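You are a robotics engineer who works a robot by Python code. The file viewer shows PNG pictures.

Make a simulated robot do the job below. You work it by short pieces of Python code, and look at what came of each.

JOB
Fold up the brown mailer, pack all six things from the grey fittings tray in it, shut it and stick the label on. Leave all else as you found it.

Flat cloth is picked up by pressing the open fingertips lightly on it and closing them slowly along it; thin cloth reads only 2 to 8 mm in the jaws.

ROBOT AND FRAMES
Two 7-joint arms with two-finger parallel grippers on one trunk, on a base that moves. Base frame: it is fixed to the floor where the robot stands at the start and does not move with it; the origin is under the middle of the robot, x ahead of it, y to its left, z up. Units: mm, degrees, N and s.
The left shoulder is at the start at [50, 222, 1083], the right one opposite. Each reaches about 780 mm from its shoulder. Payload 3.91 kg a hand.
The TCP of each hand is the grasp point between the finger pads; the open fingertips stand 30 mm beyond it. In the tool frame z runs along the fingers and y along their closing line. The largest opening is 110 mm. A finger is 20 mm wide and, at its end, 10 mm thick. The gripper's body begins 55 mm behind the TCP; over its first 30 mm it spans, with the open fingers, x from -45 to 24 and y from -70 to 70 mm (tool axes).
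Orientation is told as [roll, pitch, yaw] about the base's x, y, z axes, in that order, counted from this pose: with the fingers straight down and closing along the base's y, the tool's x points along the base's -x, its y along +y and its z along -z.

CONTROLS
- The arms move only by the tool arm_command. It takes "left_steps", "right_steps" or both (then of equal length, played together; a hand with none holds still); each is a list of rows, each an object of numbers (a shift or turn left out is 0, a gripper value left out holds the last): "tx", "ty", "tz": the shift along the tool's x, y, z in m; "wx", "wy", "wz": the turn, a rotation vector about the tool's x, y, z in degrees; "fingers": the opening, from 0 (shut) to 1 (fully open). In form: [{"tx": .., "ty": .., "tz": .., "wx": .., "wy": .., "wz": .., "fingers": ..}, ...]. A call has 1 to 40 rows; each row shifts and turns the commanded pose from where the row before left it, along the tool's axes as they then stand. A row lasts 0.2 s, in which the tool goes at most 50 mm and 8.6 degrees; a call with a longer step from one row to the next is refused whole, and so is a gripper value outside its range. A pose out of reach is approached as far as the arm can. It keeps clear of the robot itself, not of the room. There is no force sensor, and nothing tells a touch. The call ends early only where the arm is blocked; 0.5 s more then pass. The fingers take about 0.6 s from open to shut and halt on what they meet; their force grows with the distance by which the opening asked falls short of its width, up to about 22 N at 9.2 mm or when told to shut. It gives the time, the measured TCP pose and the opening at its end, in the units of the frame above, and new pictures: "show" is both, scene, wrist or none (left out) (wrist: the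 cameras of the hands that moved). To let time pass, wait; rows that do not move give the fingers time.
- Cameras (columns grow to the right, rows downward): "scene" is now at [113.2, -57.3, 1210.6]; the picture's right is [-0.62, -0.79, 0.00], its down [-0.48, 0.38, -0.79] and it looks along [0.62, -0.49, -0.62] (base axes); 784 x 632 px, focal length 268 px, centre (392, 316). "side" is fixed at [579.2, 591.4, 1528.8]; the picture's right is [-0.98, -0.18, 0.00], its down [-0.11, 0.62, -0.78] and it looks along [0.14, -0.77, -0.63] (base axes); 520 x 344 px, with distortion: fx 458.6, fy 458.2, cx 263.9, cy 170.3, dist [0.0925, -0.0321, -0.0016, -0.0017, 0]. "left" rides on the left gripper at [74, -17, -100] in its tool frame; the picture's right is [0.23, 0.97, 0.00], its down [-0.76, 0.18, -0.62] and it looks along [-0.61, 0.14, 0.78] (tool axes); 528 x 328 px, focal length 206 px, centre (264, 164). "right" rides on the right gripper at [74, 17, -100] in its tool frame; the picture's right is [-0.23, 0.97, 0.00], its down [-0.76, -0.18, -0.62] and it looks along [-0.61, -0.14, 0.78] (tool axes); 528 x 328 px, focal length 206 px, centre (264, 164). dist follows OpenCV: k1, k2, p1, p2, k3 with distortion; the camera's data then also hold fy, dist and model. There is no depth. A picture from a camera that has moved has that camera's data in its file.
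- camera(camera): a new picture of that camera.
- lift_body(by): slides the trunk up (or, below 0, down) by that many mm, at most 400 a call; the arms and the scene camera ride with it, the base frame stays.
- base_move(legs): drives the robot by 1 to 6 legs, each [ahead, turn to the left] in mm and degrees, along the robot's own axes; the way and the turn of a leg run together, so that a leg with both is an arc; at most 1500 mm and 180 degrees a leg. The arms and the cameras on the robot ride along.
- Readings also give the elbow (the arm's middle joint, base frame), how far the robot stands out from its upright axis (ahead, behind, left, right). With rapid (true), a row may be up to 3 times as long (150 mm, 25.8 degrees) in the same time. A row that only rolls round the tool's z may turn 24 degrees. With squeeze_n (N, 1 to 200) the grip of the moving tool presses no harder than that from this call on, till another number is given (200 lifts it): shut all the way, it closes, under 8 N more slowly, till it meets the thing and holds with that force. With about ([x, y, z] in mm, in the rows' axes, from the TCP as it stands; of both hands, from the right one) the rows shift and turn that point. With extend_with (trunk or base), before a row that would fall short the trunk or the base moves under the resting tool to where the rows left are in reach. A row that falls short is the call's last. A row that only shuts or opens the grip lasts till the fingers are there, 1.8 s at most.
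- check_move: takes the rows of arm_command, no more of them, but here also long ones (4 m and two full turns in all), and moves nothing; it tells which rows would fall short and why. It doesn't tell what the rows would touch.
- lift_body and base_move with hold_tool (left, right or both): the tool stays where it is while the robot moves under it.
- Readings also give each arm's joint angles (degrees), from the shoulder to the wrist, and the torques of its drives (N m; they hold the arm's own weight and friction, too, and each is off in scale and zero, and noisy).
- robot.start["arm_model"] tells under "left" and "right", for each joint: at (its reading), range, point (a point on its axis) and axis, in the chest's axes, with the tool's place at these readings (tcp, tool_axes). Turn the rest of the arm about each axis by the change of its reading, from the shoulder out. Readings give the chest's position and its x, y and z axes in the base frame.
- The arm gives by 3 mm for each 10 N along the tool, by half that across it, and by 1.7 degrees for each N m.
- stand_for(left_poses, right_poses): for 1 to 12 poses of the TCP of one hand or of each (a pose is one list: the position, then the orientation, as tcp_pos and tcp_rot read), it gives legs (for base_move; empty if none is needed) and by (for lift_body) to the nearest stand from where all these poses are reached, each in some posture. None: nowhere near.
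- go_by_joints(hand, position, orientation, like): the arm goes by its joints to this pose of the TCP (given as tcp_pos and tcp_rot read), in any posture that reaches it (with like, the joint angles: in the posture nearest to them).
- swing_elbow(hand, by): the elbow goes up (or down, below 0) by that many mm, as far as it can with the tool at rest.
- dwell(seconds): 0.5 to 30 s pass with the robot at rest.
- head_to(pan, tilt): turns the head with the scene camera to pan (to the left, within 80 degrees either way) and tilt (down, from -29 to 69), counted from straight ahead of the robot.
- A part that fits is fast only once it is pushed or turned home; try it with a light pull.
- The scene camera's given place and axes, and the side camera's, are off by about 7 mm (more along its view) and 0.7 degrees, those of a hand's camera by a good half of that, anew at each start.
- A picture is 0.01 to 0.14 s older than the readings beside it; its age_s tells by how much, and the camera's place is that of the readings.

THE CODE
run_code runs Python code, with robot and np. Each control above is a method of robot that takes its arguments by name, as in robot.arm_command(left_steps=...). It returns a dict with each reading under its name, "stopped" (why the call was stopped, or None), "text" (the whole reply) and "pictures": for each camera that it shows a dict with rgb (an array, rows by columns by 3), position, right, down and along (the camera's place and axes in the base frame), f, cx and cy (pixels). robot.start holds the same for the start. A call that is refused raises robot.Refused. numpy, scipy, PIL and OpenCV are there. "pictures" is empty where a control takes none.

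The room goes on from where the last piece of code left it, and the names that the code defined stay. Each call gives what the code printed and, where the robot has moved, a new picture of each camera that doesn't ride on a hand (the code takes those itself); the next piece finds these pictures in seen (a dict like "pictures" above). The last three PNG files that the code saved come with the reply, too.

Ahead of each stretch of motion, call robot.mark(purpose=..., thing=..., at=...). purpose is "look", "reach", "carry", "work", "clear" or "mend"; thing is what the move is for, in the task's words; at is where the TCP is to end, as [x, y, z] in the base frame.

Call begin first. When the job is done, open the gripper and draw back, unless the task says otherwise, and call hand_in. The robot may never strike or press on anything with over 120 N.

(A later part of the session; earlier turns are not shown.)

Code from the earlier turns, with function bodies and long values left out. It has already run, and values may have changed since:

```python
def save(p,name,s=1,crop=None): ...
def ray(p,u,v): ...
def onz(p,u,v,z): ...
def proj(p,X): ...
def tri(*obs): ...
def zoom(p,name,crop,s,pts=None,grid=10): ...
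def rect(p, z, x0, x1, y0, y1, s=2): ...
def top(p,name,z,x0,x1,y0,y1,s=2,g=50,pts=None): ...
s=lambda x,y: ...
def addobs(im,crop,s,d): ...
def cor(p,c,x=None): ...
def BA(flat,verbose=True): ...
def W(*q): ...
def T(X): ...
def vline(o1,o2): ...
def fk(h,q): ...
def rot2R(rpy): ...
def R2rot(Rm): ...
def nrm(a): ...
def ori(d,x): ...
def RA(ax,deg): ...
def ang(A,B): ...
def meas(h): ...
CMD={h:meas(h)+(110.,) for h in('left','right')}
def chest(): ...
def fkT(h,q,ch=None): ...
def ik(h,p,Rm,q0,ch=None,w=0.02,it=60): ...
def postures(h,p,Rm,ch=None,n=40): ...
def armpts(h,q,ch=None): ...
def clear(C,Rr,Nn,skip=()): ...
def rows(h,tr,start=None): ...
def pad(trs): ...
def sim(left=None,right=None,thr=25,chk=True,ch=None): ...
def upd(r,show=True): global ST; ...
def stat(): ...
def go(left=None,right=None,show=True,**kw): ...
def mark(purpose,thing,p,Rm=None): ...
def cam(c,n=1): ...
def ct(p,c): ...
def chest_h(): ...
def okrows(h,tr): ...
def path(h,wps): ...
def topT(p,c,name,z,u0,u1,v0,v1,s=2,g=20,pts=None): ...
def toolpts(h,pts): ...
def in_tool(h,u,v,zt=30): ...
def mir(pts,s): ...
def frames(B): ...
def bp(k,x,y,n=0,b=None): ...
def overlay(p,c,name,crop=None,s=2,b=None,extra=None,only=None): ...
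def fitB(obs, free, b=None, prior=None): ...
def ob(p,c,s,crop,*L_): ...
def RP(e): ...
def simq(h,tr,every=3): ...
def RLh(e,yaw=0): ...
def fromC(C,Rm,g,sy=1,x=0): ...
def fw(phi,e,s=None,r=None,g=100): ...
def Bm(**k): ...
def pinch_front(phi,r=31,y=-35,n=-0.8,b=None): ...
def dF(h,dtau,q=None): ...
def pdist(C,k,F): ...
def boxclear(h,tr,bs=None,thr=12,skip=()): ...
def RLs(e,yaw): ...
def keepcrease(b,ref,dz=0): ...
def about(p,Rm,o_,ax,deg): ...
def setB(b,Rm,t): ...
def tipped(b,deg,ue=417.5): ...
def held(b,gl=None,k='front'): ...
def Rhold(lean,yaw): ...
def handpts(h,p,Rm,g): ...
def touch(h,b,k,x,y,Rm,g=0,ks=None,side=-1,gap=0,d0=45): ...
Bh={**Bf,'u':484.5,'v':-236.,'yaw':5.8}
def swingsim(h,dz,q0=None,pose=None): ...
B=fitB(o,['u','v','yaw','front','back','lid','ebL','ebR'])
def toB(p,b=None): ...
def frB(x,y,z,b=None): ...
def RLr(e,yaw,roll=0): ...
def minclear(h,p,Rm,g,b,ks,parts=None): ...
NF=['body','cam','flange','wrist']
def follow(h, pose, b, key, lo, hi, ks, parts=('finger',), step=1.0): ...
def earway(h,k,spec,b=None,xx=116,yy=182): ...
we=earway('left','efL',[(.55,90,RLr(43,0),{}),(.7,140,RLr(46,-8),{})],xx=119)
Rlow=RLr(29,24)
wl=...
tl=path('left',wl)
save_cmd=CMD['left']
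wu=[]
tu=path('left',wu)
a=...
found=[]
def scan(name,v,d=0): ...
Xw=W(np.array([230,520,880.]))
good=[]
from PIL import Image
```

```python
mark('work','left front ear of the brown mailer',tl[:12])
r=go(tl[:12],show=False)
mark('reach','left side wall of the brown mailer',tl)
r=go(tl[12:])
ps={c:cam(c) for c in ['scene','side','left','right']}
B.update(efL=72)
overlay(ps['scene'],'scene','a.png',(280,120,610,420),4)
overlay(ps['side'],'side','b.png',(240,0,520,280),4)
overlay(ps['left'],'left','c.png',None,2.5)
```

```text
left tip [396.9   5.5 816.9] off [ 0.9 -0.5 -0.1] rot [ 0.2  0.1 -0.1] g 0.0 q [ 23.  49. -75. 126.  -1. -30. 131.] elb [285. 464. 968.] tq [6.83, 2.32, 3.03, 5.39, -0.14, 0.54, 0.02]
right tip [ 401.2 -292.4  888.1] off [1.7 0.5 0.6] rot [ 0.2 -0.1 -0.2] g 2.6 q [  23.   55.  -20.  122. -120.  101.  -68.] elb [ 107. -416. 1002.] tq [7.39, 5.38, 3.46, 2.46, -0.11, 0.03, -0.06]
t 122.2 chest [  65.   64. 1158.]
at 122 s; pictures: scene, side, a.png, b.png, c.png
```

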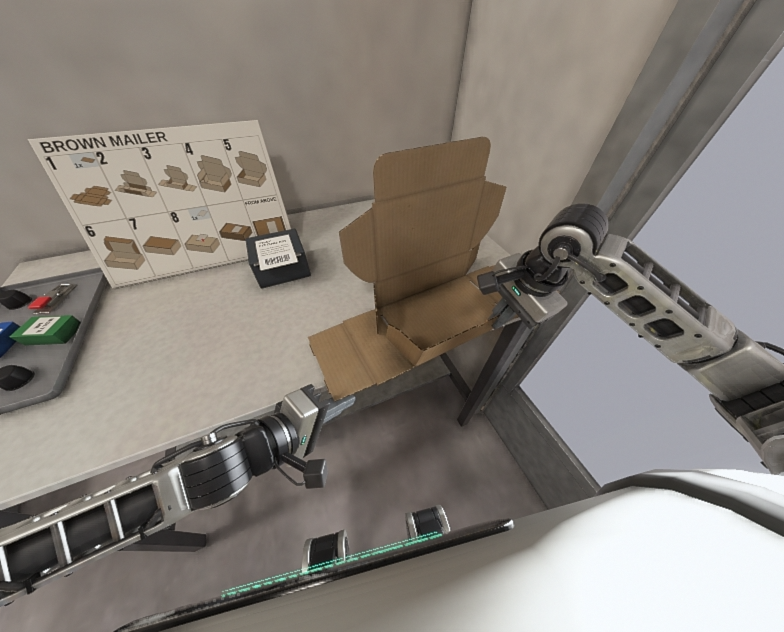

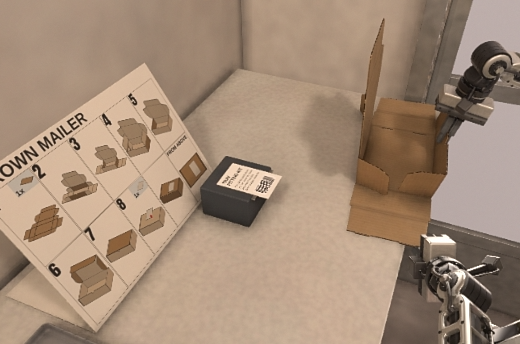

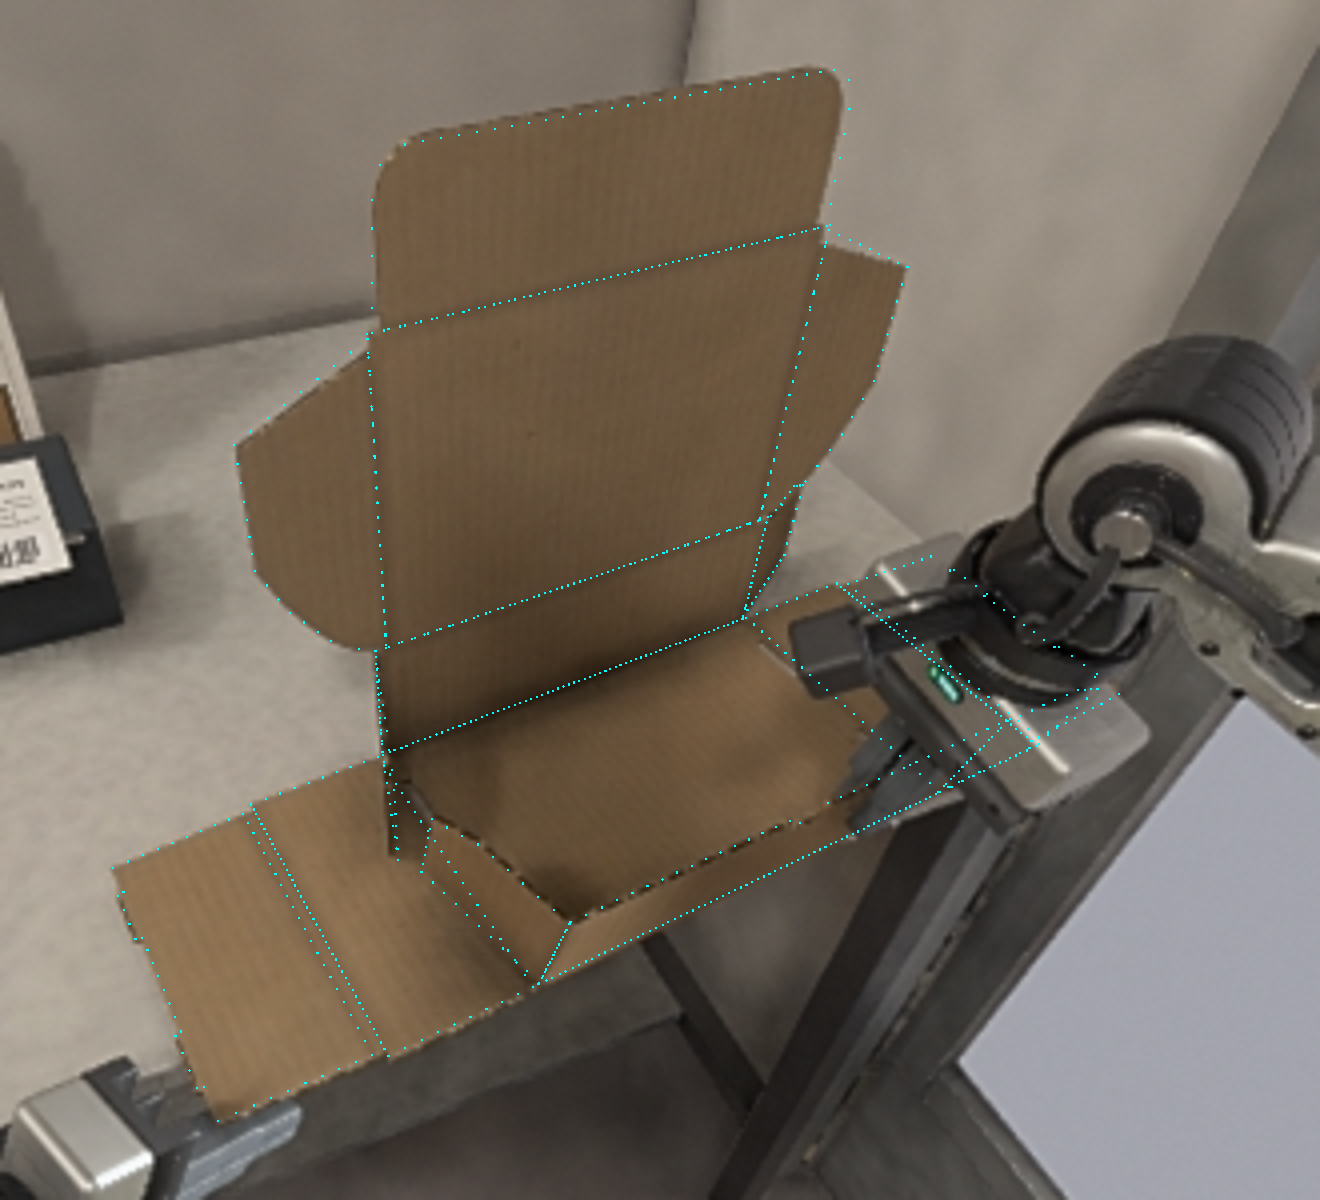

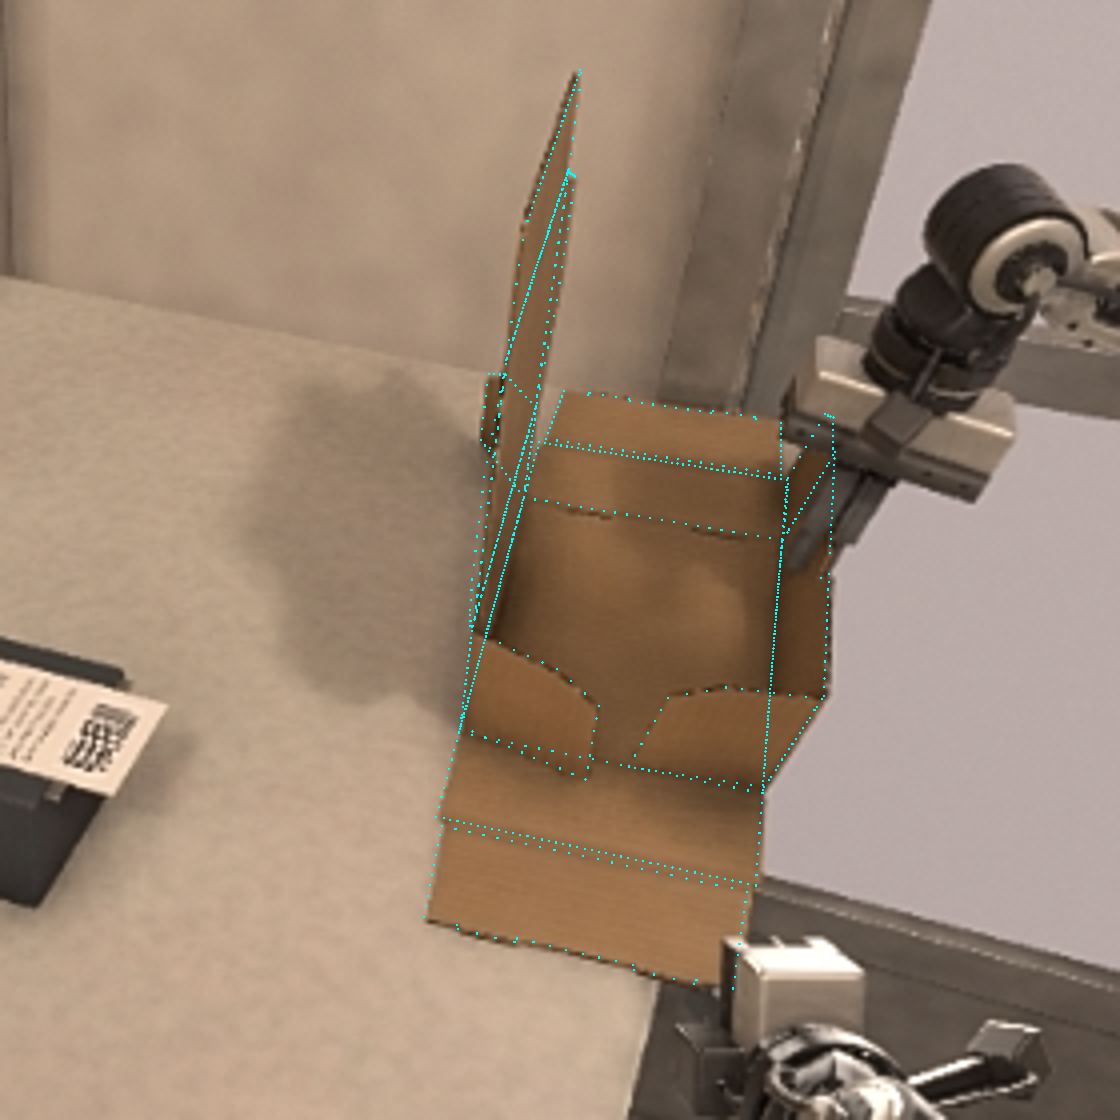

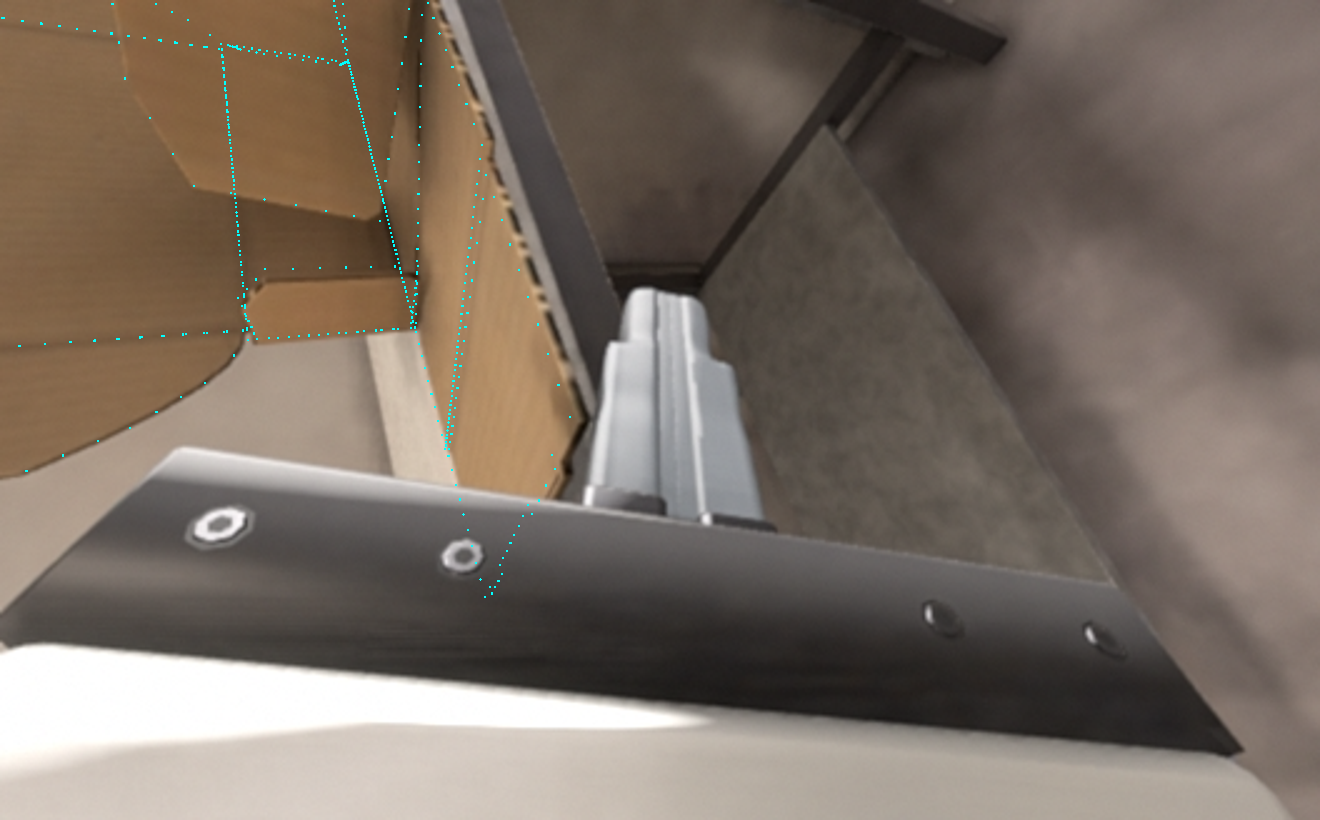

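```python
B.update(ebL=68)
wu[0]=(.8,wu[0][1]+np.array([-3,0,0]),wu[0][2],0)
tu=path('left',wu[:3])
mark('work','left side wall of the brown mailer',tu)
r=go(tu)
ps={c:cam(c) for c in ['scene','side','left','right']}
B.update(outL=62,efL=80,ebL=85)
overlay(ps['scene'],'scene','a.png',(280,120,610,420),4)
overlay(ps['side'],'side','b.png',(240,0,520,280),4)
overlay(ps['left'],'left','c.png',None,2.5)
```

```text
left tip [450.8 -40.2 966. ] off [-0.5 -1.2  3.6] rot [ 0.1  0.1 -0.5] g 0.0 q [ 81.  38. -85. 120.  77. -54. 100.] elb [ 433.  389. 1119.] tq [12.9, 0.31, 6.08, 0.67, -0.16, 0.69, 0.17]
right tip [ 401.4 -292.6  888.4] off [2.  0.2 0.9] rot [ 0.1 -0.3 -0.5] g 2.5 q [  23.   55.  -20.  122. -120.  101.  -67.] elb [ 110. -414. 1001.] tq [5.91, 5.44, 2.97, 2.89, 0.3, 0.1, -0.28]
t 124.8 chest [  66.   64. 1158.]
at 125 s; pictures: scene, side, a.png, b.png, c.png
```

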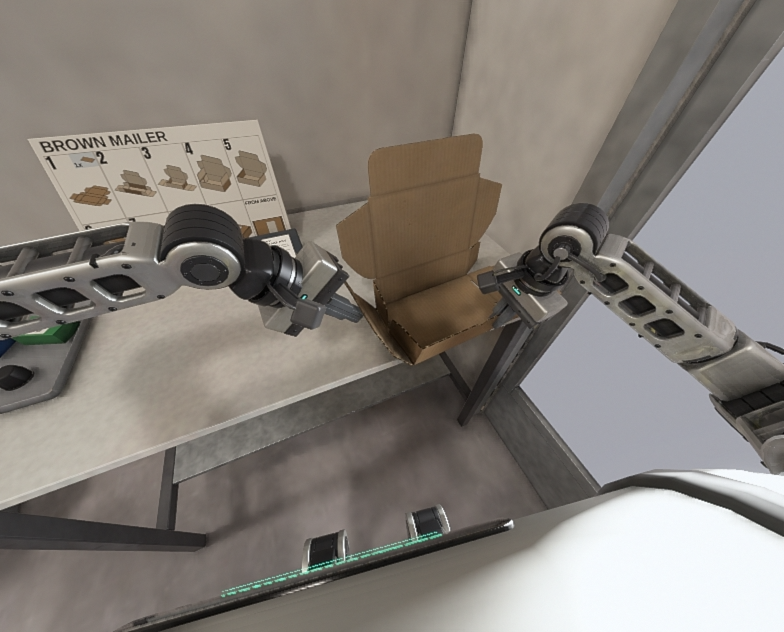

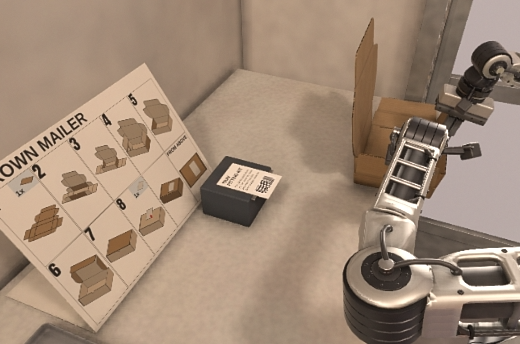

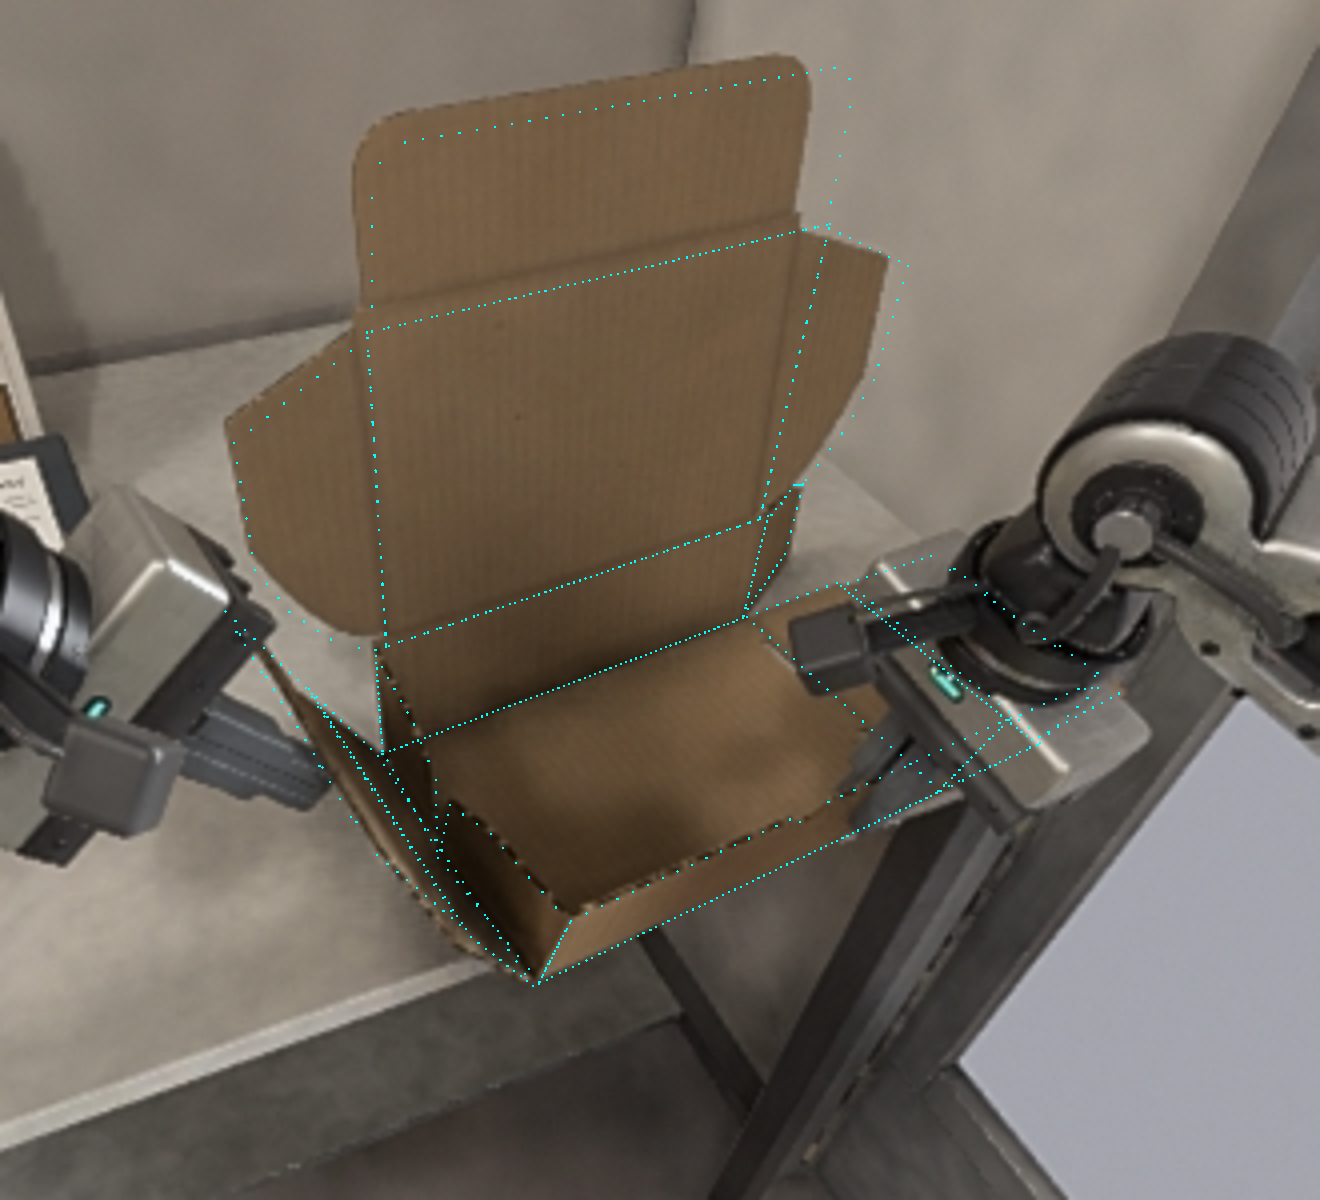

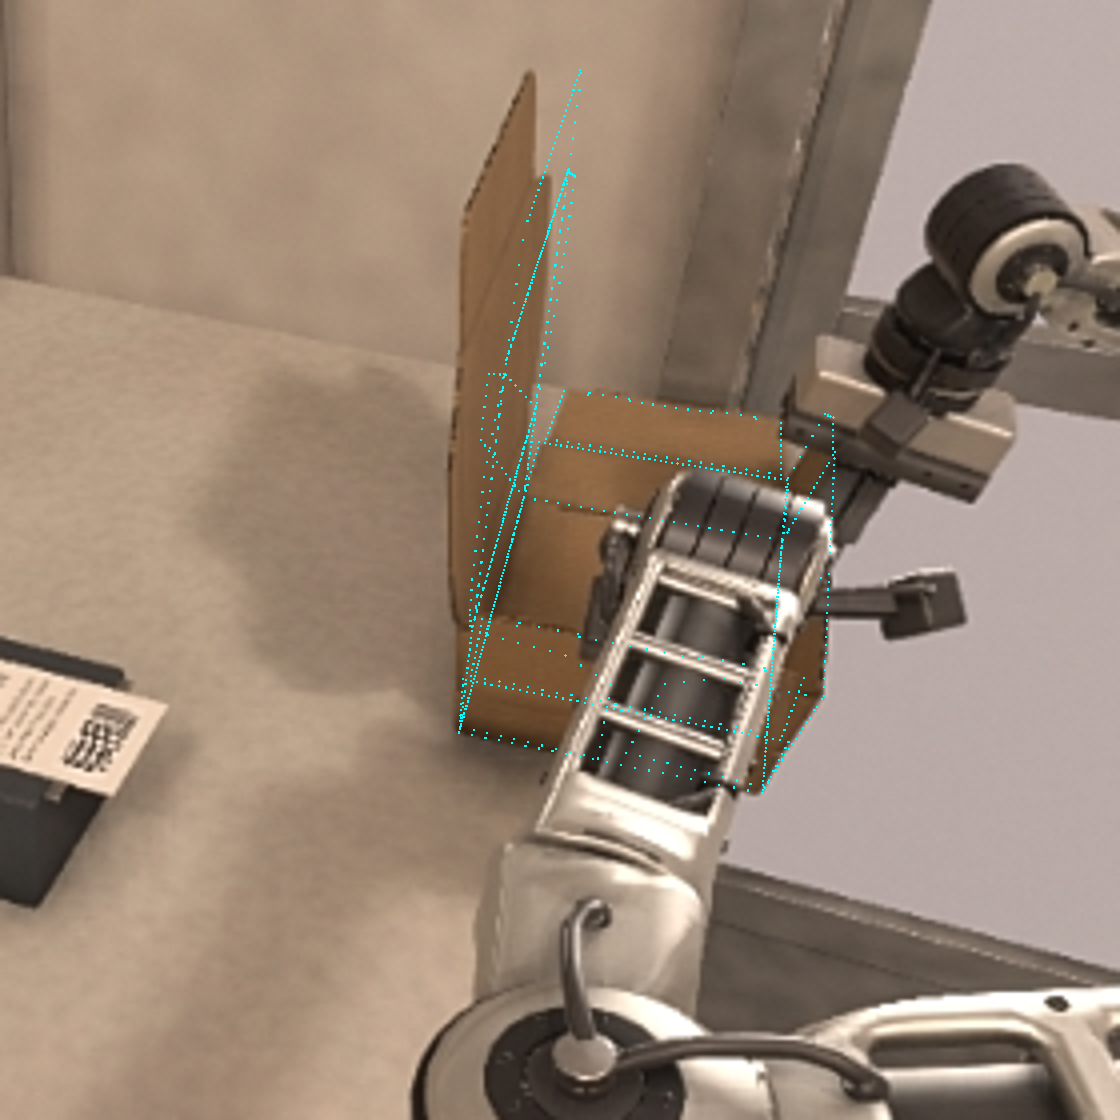

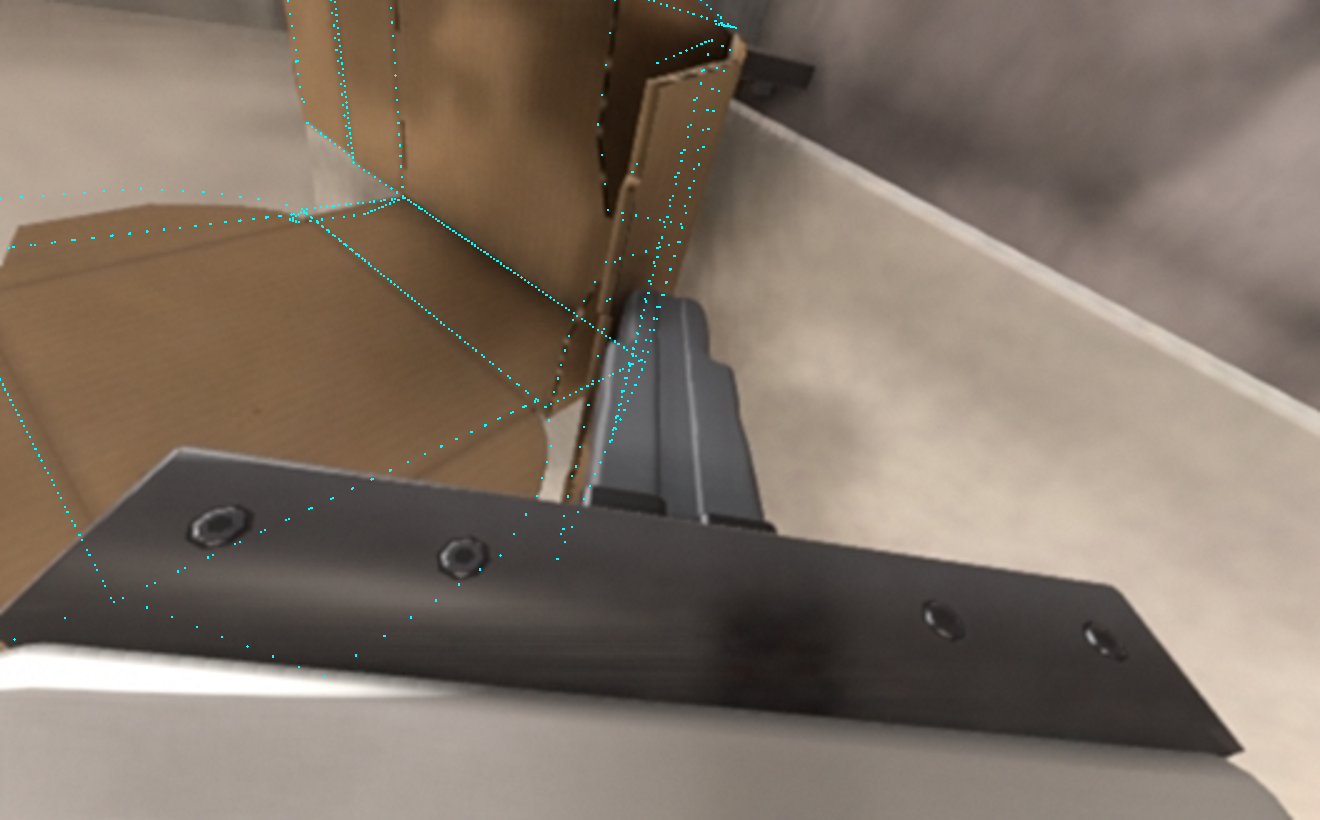

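```python
B.update(outL=52,topL=11,inL=11,back=83.5,efL=80,ebL=82)
def touchF(h,b,k,x,y,Rm,g,sy,ks=None,gap=0,d0=40,side=-1):
    F=frames(b);Rk,tk=F[k]
    for d in np.arange(d0,-10,-.5):
        p=tk+Rk@np.array([x,y,-1.5+side*d])-Rm@np.array([0,sy*(g/2+5),-3]);C,Rr,Nn=handpts(h,p,Rm,g)
        m_=(np.array(Nn)=='finger')&(((C-p)@Rm[:,1])*sy>0);C=C[m_];Rr=Rr[m_]
        if min((pdist(C+1.5*F[kk][0][:,2],kk,F)-Rr-1.5).min() for kk in(ks or[k]))<=gap:return p
    return p
def rollway(h,spec,b=None):
    S='L' if h=='left' else 'R';sg=1 if h=='left' else -1;out=[];bs=[]
    for dur,o,t,i_,x,y,Rm,g in spec:
        bb={**(b or B),'out'+S:o,'top'+S:t,'in'+S:i_}
        sy=-1 if (Rm[:,1]@np.array([0,sg,-.3]))>0 else 1
        p=touchF(h,bb,'in'+S,x,sg*y,Rm,g,sy,ks=['in'+S,'top'+S]);out.append((dur,p,Rm,g));bs.append(bb)
        print(o,t,i_,'inner tip',toB(p+Rm@np.array([0,sy*g/2,0]),b).round(0),'outer tip',toB(p-Rm@np.array([0,sy*g/2,0]),b).round(0),minclear(h,p,Rm,g,bb,['out'+S,'top'+S]),minclear(h,p,Rm,g,bb,['lid','d'+S,'in'+S],NF))
    return out,bs
yb=B['yaw']
spec=[(.7,76,10,10,-8,256,RLr(60,yb),0),(.8,90,22,18,-3,255,RLr(70,yb-3),14),(.9,90,52,38,0,255,RLr(77,yb-5),62),(.7,90,75,55,0,256,RLr(80,yb-4),56),(.7,90,88,72,0,257,RLr(86,yb-1),32),(.6,90,90,90,0,258,RLr(90,yb),12)]
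wl,bs=rollway('left',spec)
tl=path('left',wl)
tr=path('right',[(.7,*held({**Bh,'front':83}),0),(.8,*held({**Bh,'front':88}),0)])
sim(tl,tr);simq('left',tl);simq('right',tr)
```

```text
76 10 10 inner tip [ -8. 151. 121.] outer tip [ -8. 151. 121.] (39.8, 'topL', np.str_('finger')) (63.3, 'inL', np.str_('body'))
90 22 18 inner tip [ -3. 104. 115.] outer tip [ -2. 117. 110.] (26.7, 'topL', np.str_('finger')) (55.1, 'dL', np.str_('body'))
90 52 38 inner tip [ 0. 80. 80.] outer tip [  6. 141.  66.] (10.2, 'outL', np.str_('finger')) (42.7, 'dL', np.str_('body'))
90 75 55 inner tip [ 0. 86. 46.] outer tip [  4. 141.  36.] (10.1, 'outL', np.str_('finger')) (43.6, 'dL', np.str_('body'))
90 88 72 inner tip [  0. 103.  27.] outer tip [  1. 135.  25.] (4.1, 'outL', np.str_('finger')) (35.0, 'inL', np.str_('body'))
90 90 90 inner tip [ -0. 120.  21.] outer tip [  0. 132.  21.] (0.5, 'outL', np.str_('finger')) (30.8, 'inL', np.str_('body'))
n 22 near {('left', 'table', 'finger'): (np.float64(24.0), 21)} hands (np.float64(18.8), 'cam', 'cam', 21)
left q [ 86.  -5. -98.  71.  89. -82.  92.] elbow [ 438.  173. 1135.] max step 19 3.4
right q [  35.   50.  -29.  113. -117.  111.  -68.] elbow [ 153. -406. 1005.] max step 2 1.6
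every row is in reach
0 [454. -49. 966.] [ 82.  35. -85. 117.  78. -56. 101.] elb [ 436.  375. 1124.] 0.0
3 [464. -93. 974.] [ 88.  20. -86. 103.  84. -66. 100.] elb [ 455.  300. 1148.] 0.0
6 [ 471. -125.  967.] [ 90.   9. -87.  89.  88. -72.  94.] elb [ 455.  242. 1159.] 0.0
9 [ 476. -126.  946.] [ 90.   5. -89.  83.  89. -75.  90.] elb [ 452.  221. 1156.] 0.0
12 [ 477. -125.  916.] [ 88.   3. -92.  80.  88. -75.  89.] elb [ 449.  208. 1145.] 0.0
15 [ 476. -123.  891.] [ 86.   1. -95.  77.  87. -75.  90.] elb [ 446.  199. 1136.] 0.0
18 [ 474. -118.  879.] [ 86.  -3. -96.  74.  88. -79.  92.] elb [ 441.  182. 1135.] 0.0
21 [ 473. -111.  874.] [ 86.  -5. -98.  71.  89. -82.  92.] elb [ 438.  173. 1135.] 0.0
0 [ 400. -293.  888.] [  24.   54.  -21.  122. -120.  102.  -68.] elb [ 114. -414. 1001.] 0.0
3 [ 403. -293.  888.] [  29.   52.  -25.  118. -119.  107.  -68.] elb [ 134. -409. 1001.] 0.0
6 [ 405. -292.  888.] [  34.   50.  -28.  114. -117.  111.  -68.] elb [ 151. -406. 1004.] 0.0
7 [ 406. -292.  888.] [  35.   50.  -29.  113. -117.  111.  -68.] elb [ 153. -406. 1005.] 0.0
at 125 s; pictures: scene, side
```

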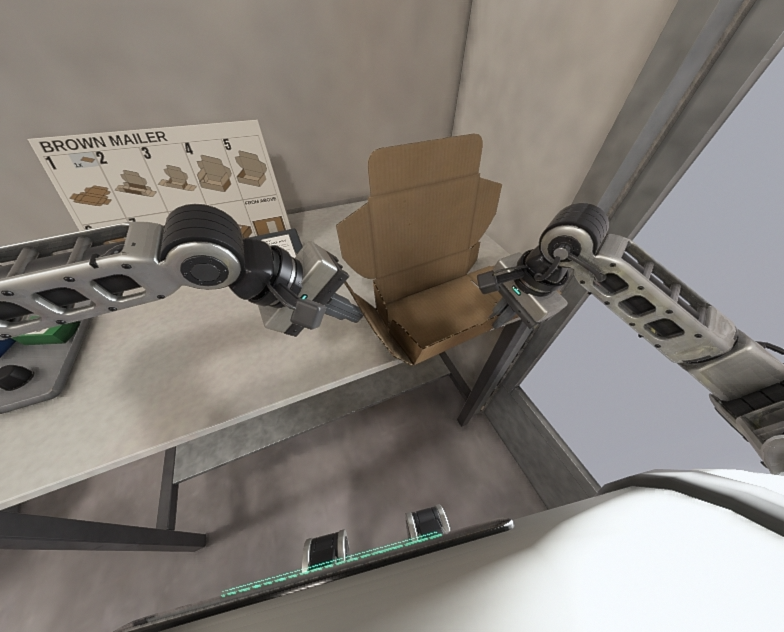

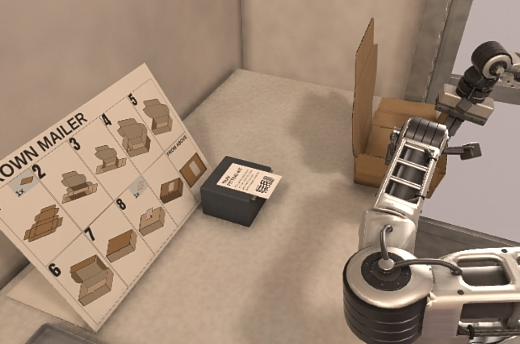

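```python
def look(b3='left',**kw):
    global ps
    ps={c:cam(c) for c in ['scene','side','left','right']}
    overlay(ps['scene'],'scene','a.png',kw.get('sc',(280,120,610,420)),4)
    overlay(ps['side'],'side','b.png',kw.get('sd',(240,0,520,280)),4)
    overlay(ps[b3],b3,'c.png',None,2.5)
tl=path('left',wl[:2])
mark('work','left side wall of the brown mailer',tl)
r=go(tl,tr)
B.update(bs[1]);B.update(front=88,back=87,efL=90,ebL=90)
look()
```

```text
left tip [ 472.2 -124.2  965. ] off [ 0.4  2.1 -0.5] rot [ 0.3  0.1 -0. ] g 12.9 q [ 90.   8. -88.  88.  90. -72.  93.] elb [ 455.  238. 1163.] tq [15.85, -0.08, 6.4, -0.33, -0.19, 0.94, -0.03]
right tip [ 406.7 -294.2  888.5] off [ 1.1 -1.9  0.1] rot [ 0.2 -0.7 -0.8] g 2.5 q [  41.   56.  -39.  114. -112.  104.  -64.] elb [ 149. -423. 1038.] tq [7.22, 3.53, 3.12, 2.63, 0.63, 0.28, -0.25]
t 127.0 chest [  65.   65. 1158.]
at 127 s; pictures: scene, side, a.png, b.png, c.png
```

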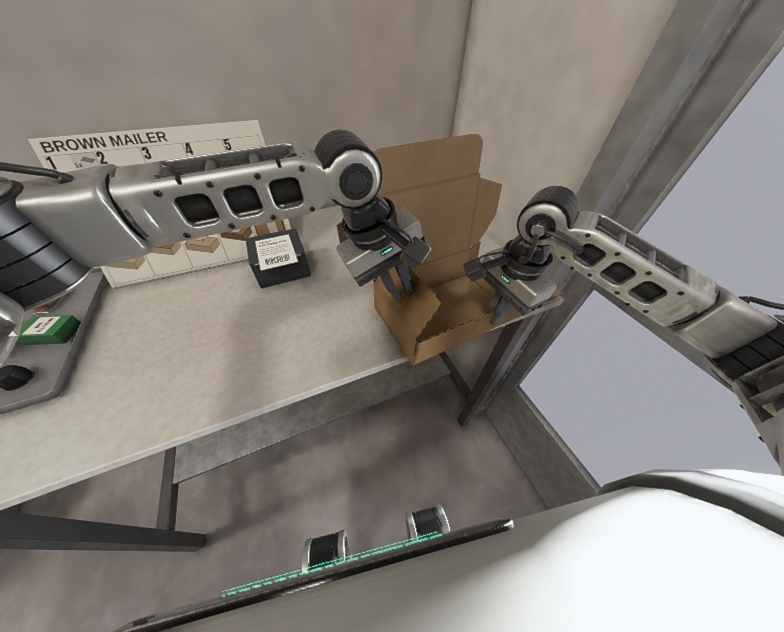

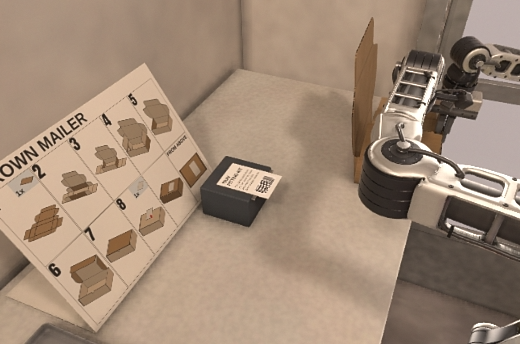

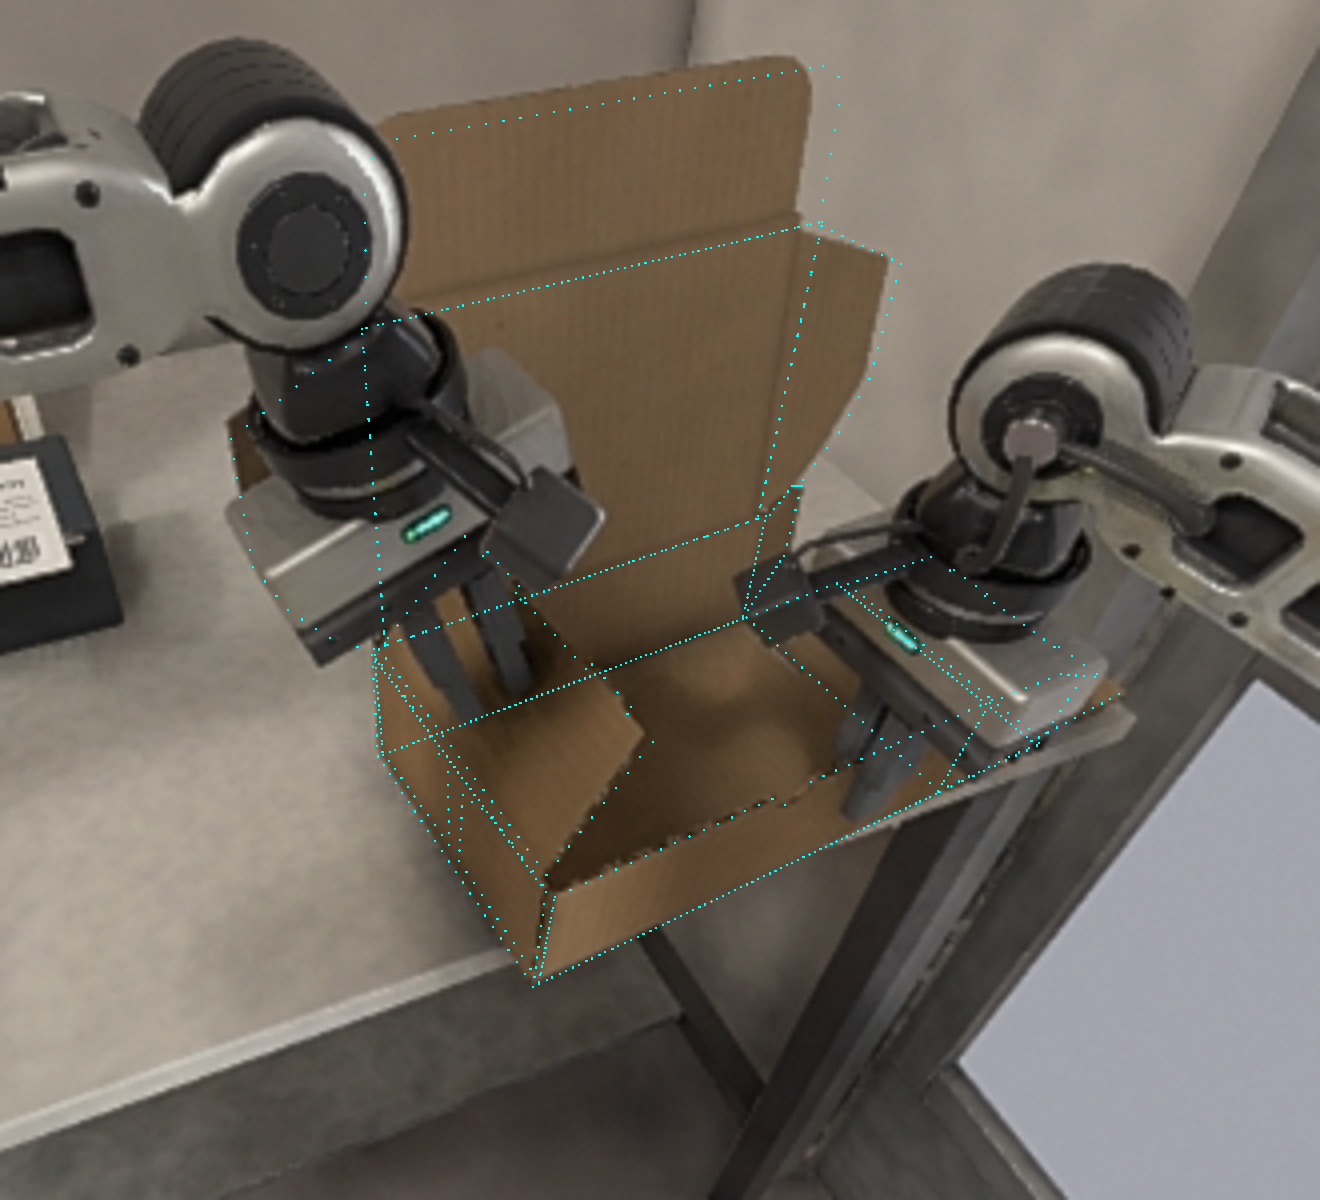

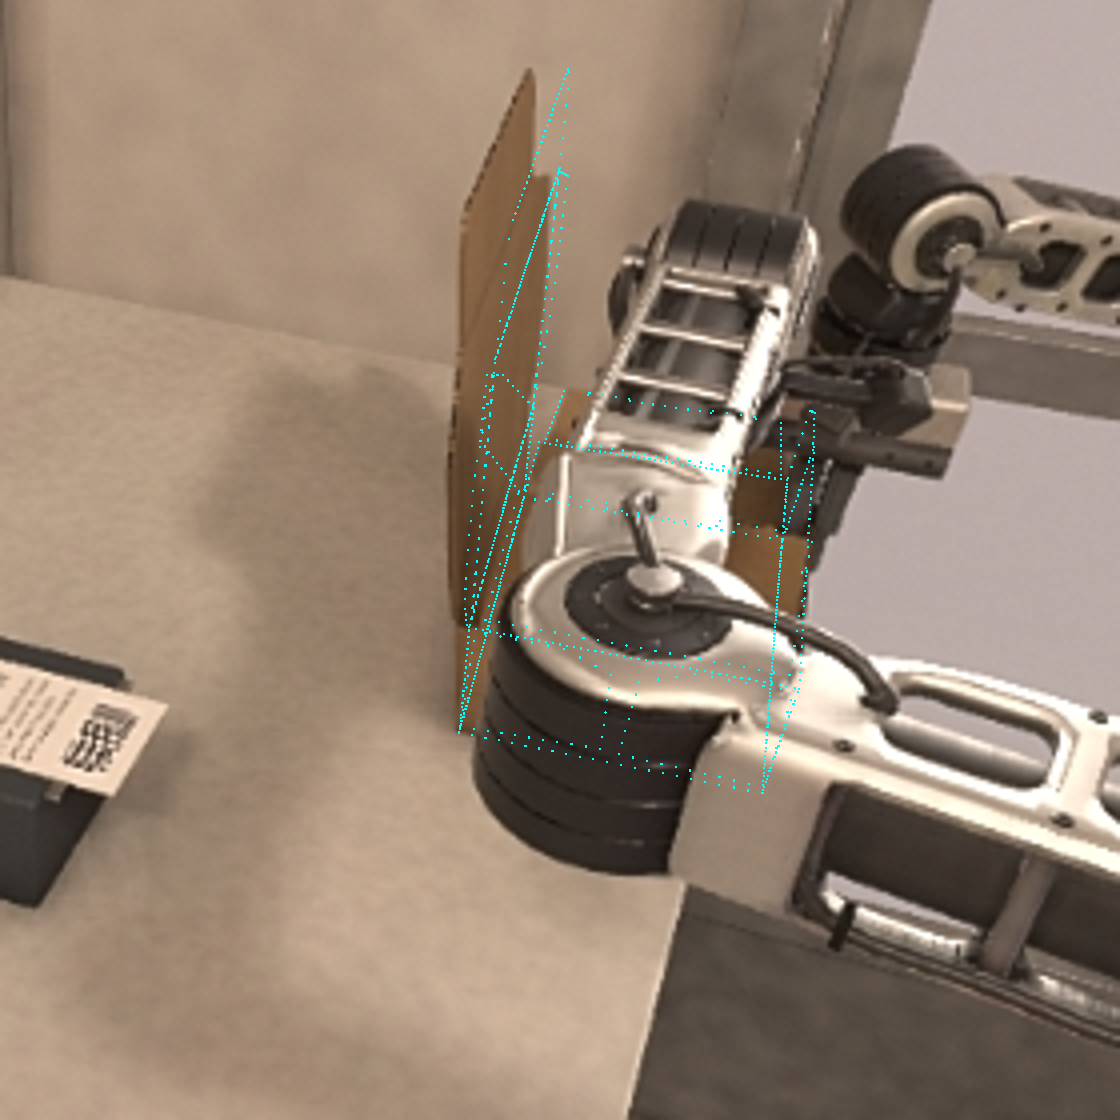

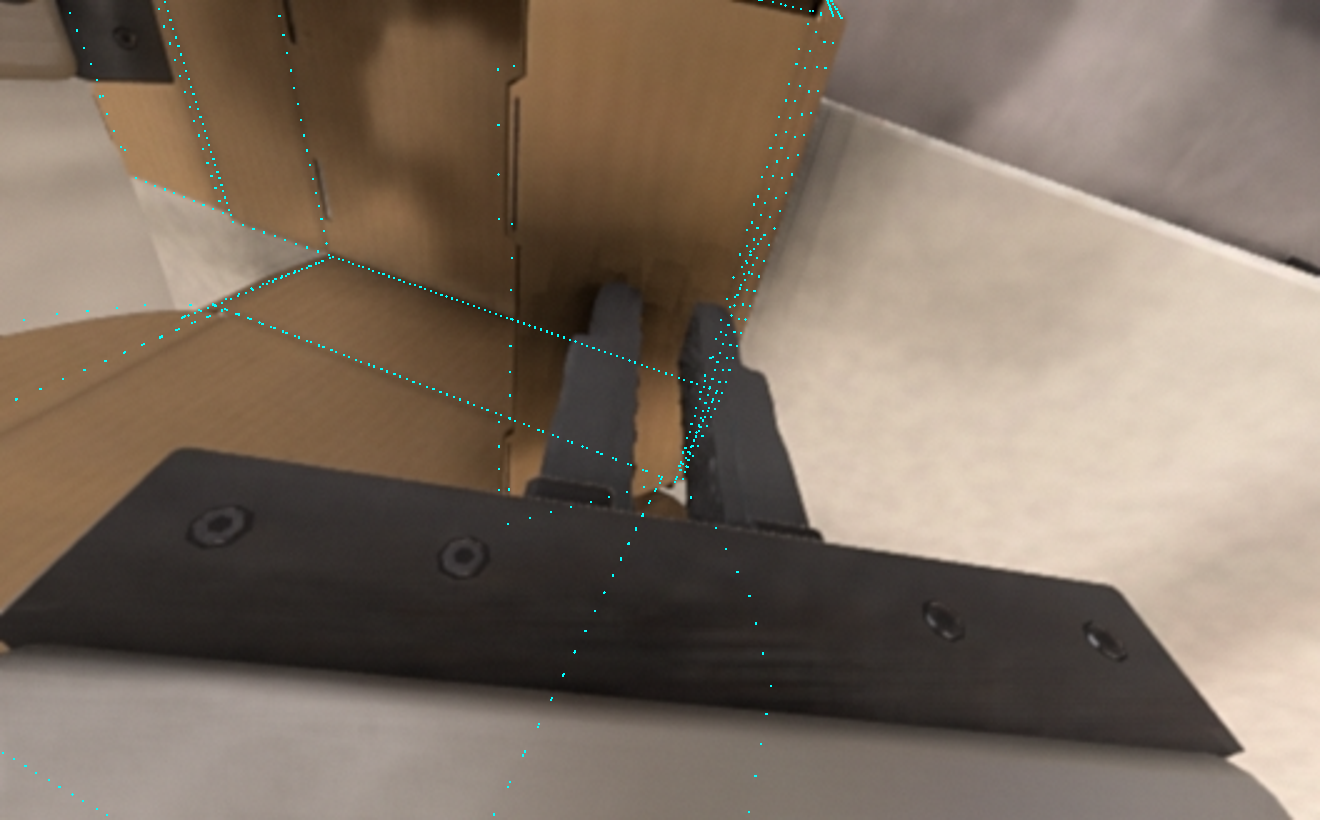

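```python
B.update(back=83.5)
spec=[(.7,90,36,27,0,255,RLr(75,yb-4),54),(.6,90,52,40,0,255,RLr(78,yb-5),64),(.7,90,75,55,0,256,RLr(80,yb-4),57),(.6,90,85,67,0,257,RLr(85,yb-2),39)]
wl,bs=rollway('left',spec)
tl=path('left',wl)
for i,(p,Rm,g) in enumerate(tl):
    print(i,toB(p+Rm@np.array([0,-g/2,0])).round(0),toB(p+Rm@np.array([0,g/2,0])).round(0),round(g))
sim(tl,chk=False)
mark('work','left inner wall of the brown mailer',tl)
r=go(tl)
B.update(bs[-1])
look()
```

```text
90 36 27 inner tip [  0.  89. 101.] outer tip [  4. 141.  87.] (17.4, 'topL', np.str_('finger')) (48.4, 'dL', np.str_('body'))
90 52 40 inner tip [ 0. 80. 78.] outer tip [  6. 143.  65.] (12.2, 'outL', np.str_('finger')) (42.6, 'dL', np.str_('body'))
90 75 55 inner tip [ 0. 86. 46.] outer tip [  4. 142.  36.] (11.1, 'outL', np.str_('finger')) (43.5, 'dL', np.str_('body'))
90 85 67 inner tip [ 0. 98. 31.] outer tip [  2. 136.  28.] (5.6, 'outL', np.str_('finger')) (37.4, 'inL', np.str_('body'))
0 [ -2. 100. 114.] [ -1. 124. 105.] 25
1 [ -1.  96. 110.] [  1. 131.  99.] 37
2 [  0.  92. 104.] [  3. 138.  91.] 48
3 [ 0. 88. 98.] [  4. 142.  84.] 56
4 [ 1. 85. 90.] [  5. 142.  77.] 59
5 [ 0. 81. 82.] [  6. 142.  69.] 62
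6 [ 0. 81. 73.] [  6. 142.  61.] 63
7 [ 0. 82. 63.] [  5. 142.  51.] 61
8 [ 0. 84. 53.] [  5. 142.  43.] 59
9 [ 0. 86. 46.] [  4. 142.  36.] 57
10 [ 0. 90. 39.] [  3. 140.  32.] 51
11 [ 0. 94. 34.] [  2. 139.  29.] 45
12 [ 0. 98. 31.] [  2. 136.  28.] 39
n 13 near {} hands (np.float64(24.1), 'cam', 'cam', 12)
left q [ 86.  -2. -96.  74.  88. -78.  91.] elbow [ 442.  184. 1137.] max step 10 2.3
left tip [ 476.  -119.4  884.6] off [1.4 0.  2.2] rot [-0.3  0.1 -0.1] g 39.8 q [ 87.  -2. -96.  74.  89. -78.  91.] elb [ 443.  185. 1140.] tq [13.85, 0.05, 3.55, -0.39, -0.08, -0.49, 0.06]
right tip [ 406.8 -292.1  888.8] off [1.3 0.2 0.4] rot [ 0.1 -0.3 -0.2] g 2.5 q [  41.   56.  -39.  114. -112.  104.  -64.] elb [ 154. -425. 1034.] tq [8.32, 5.42, 4.23, 1.68, -0.09, 0.59, -0.11]
t 130.2 chest [  65.   64. 1157.]
at 130 s; pictures: scene, side, a.png, b.png, c.png
```

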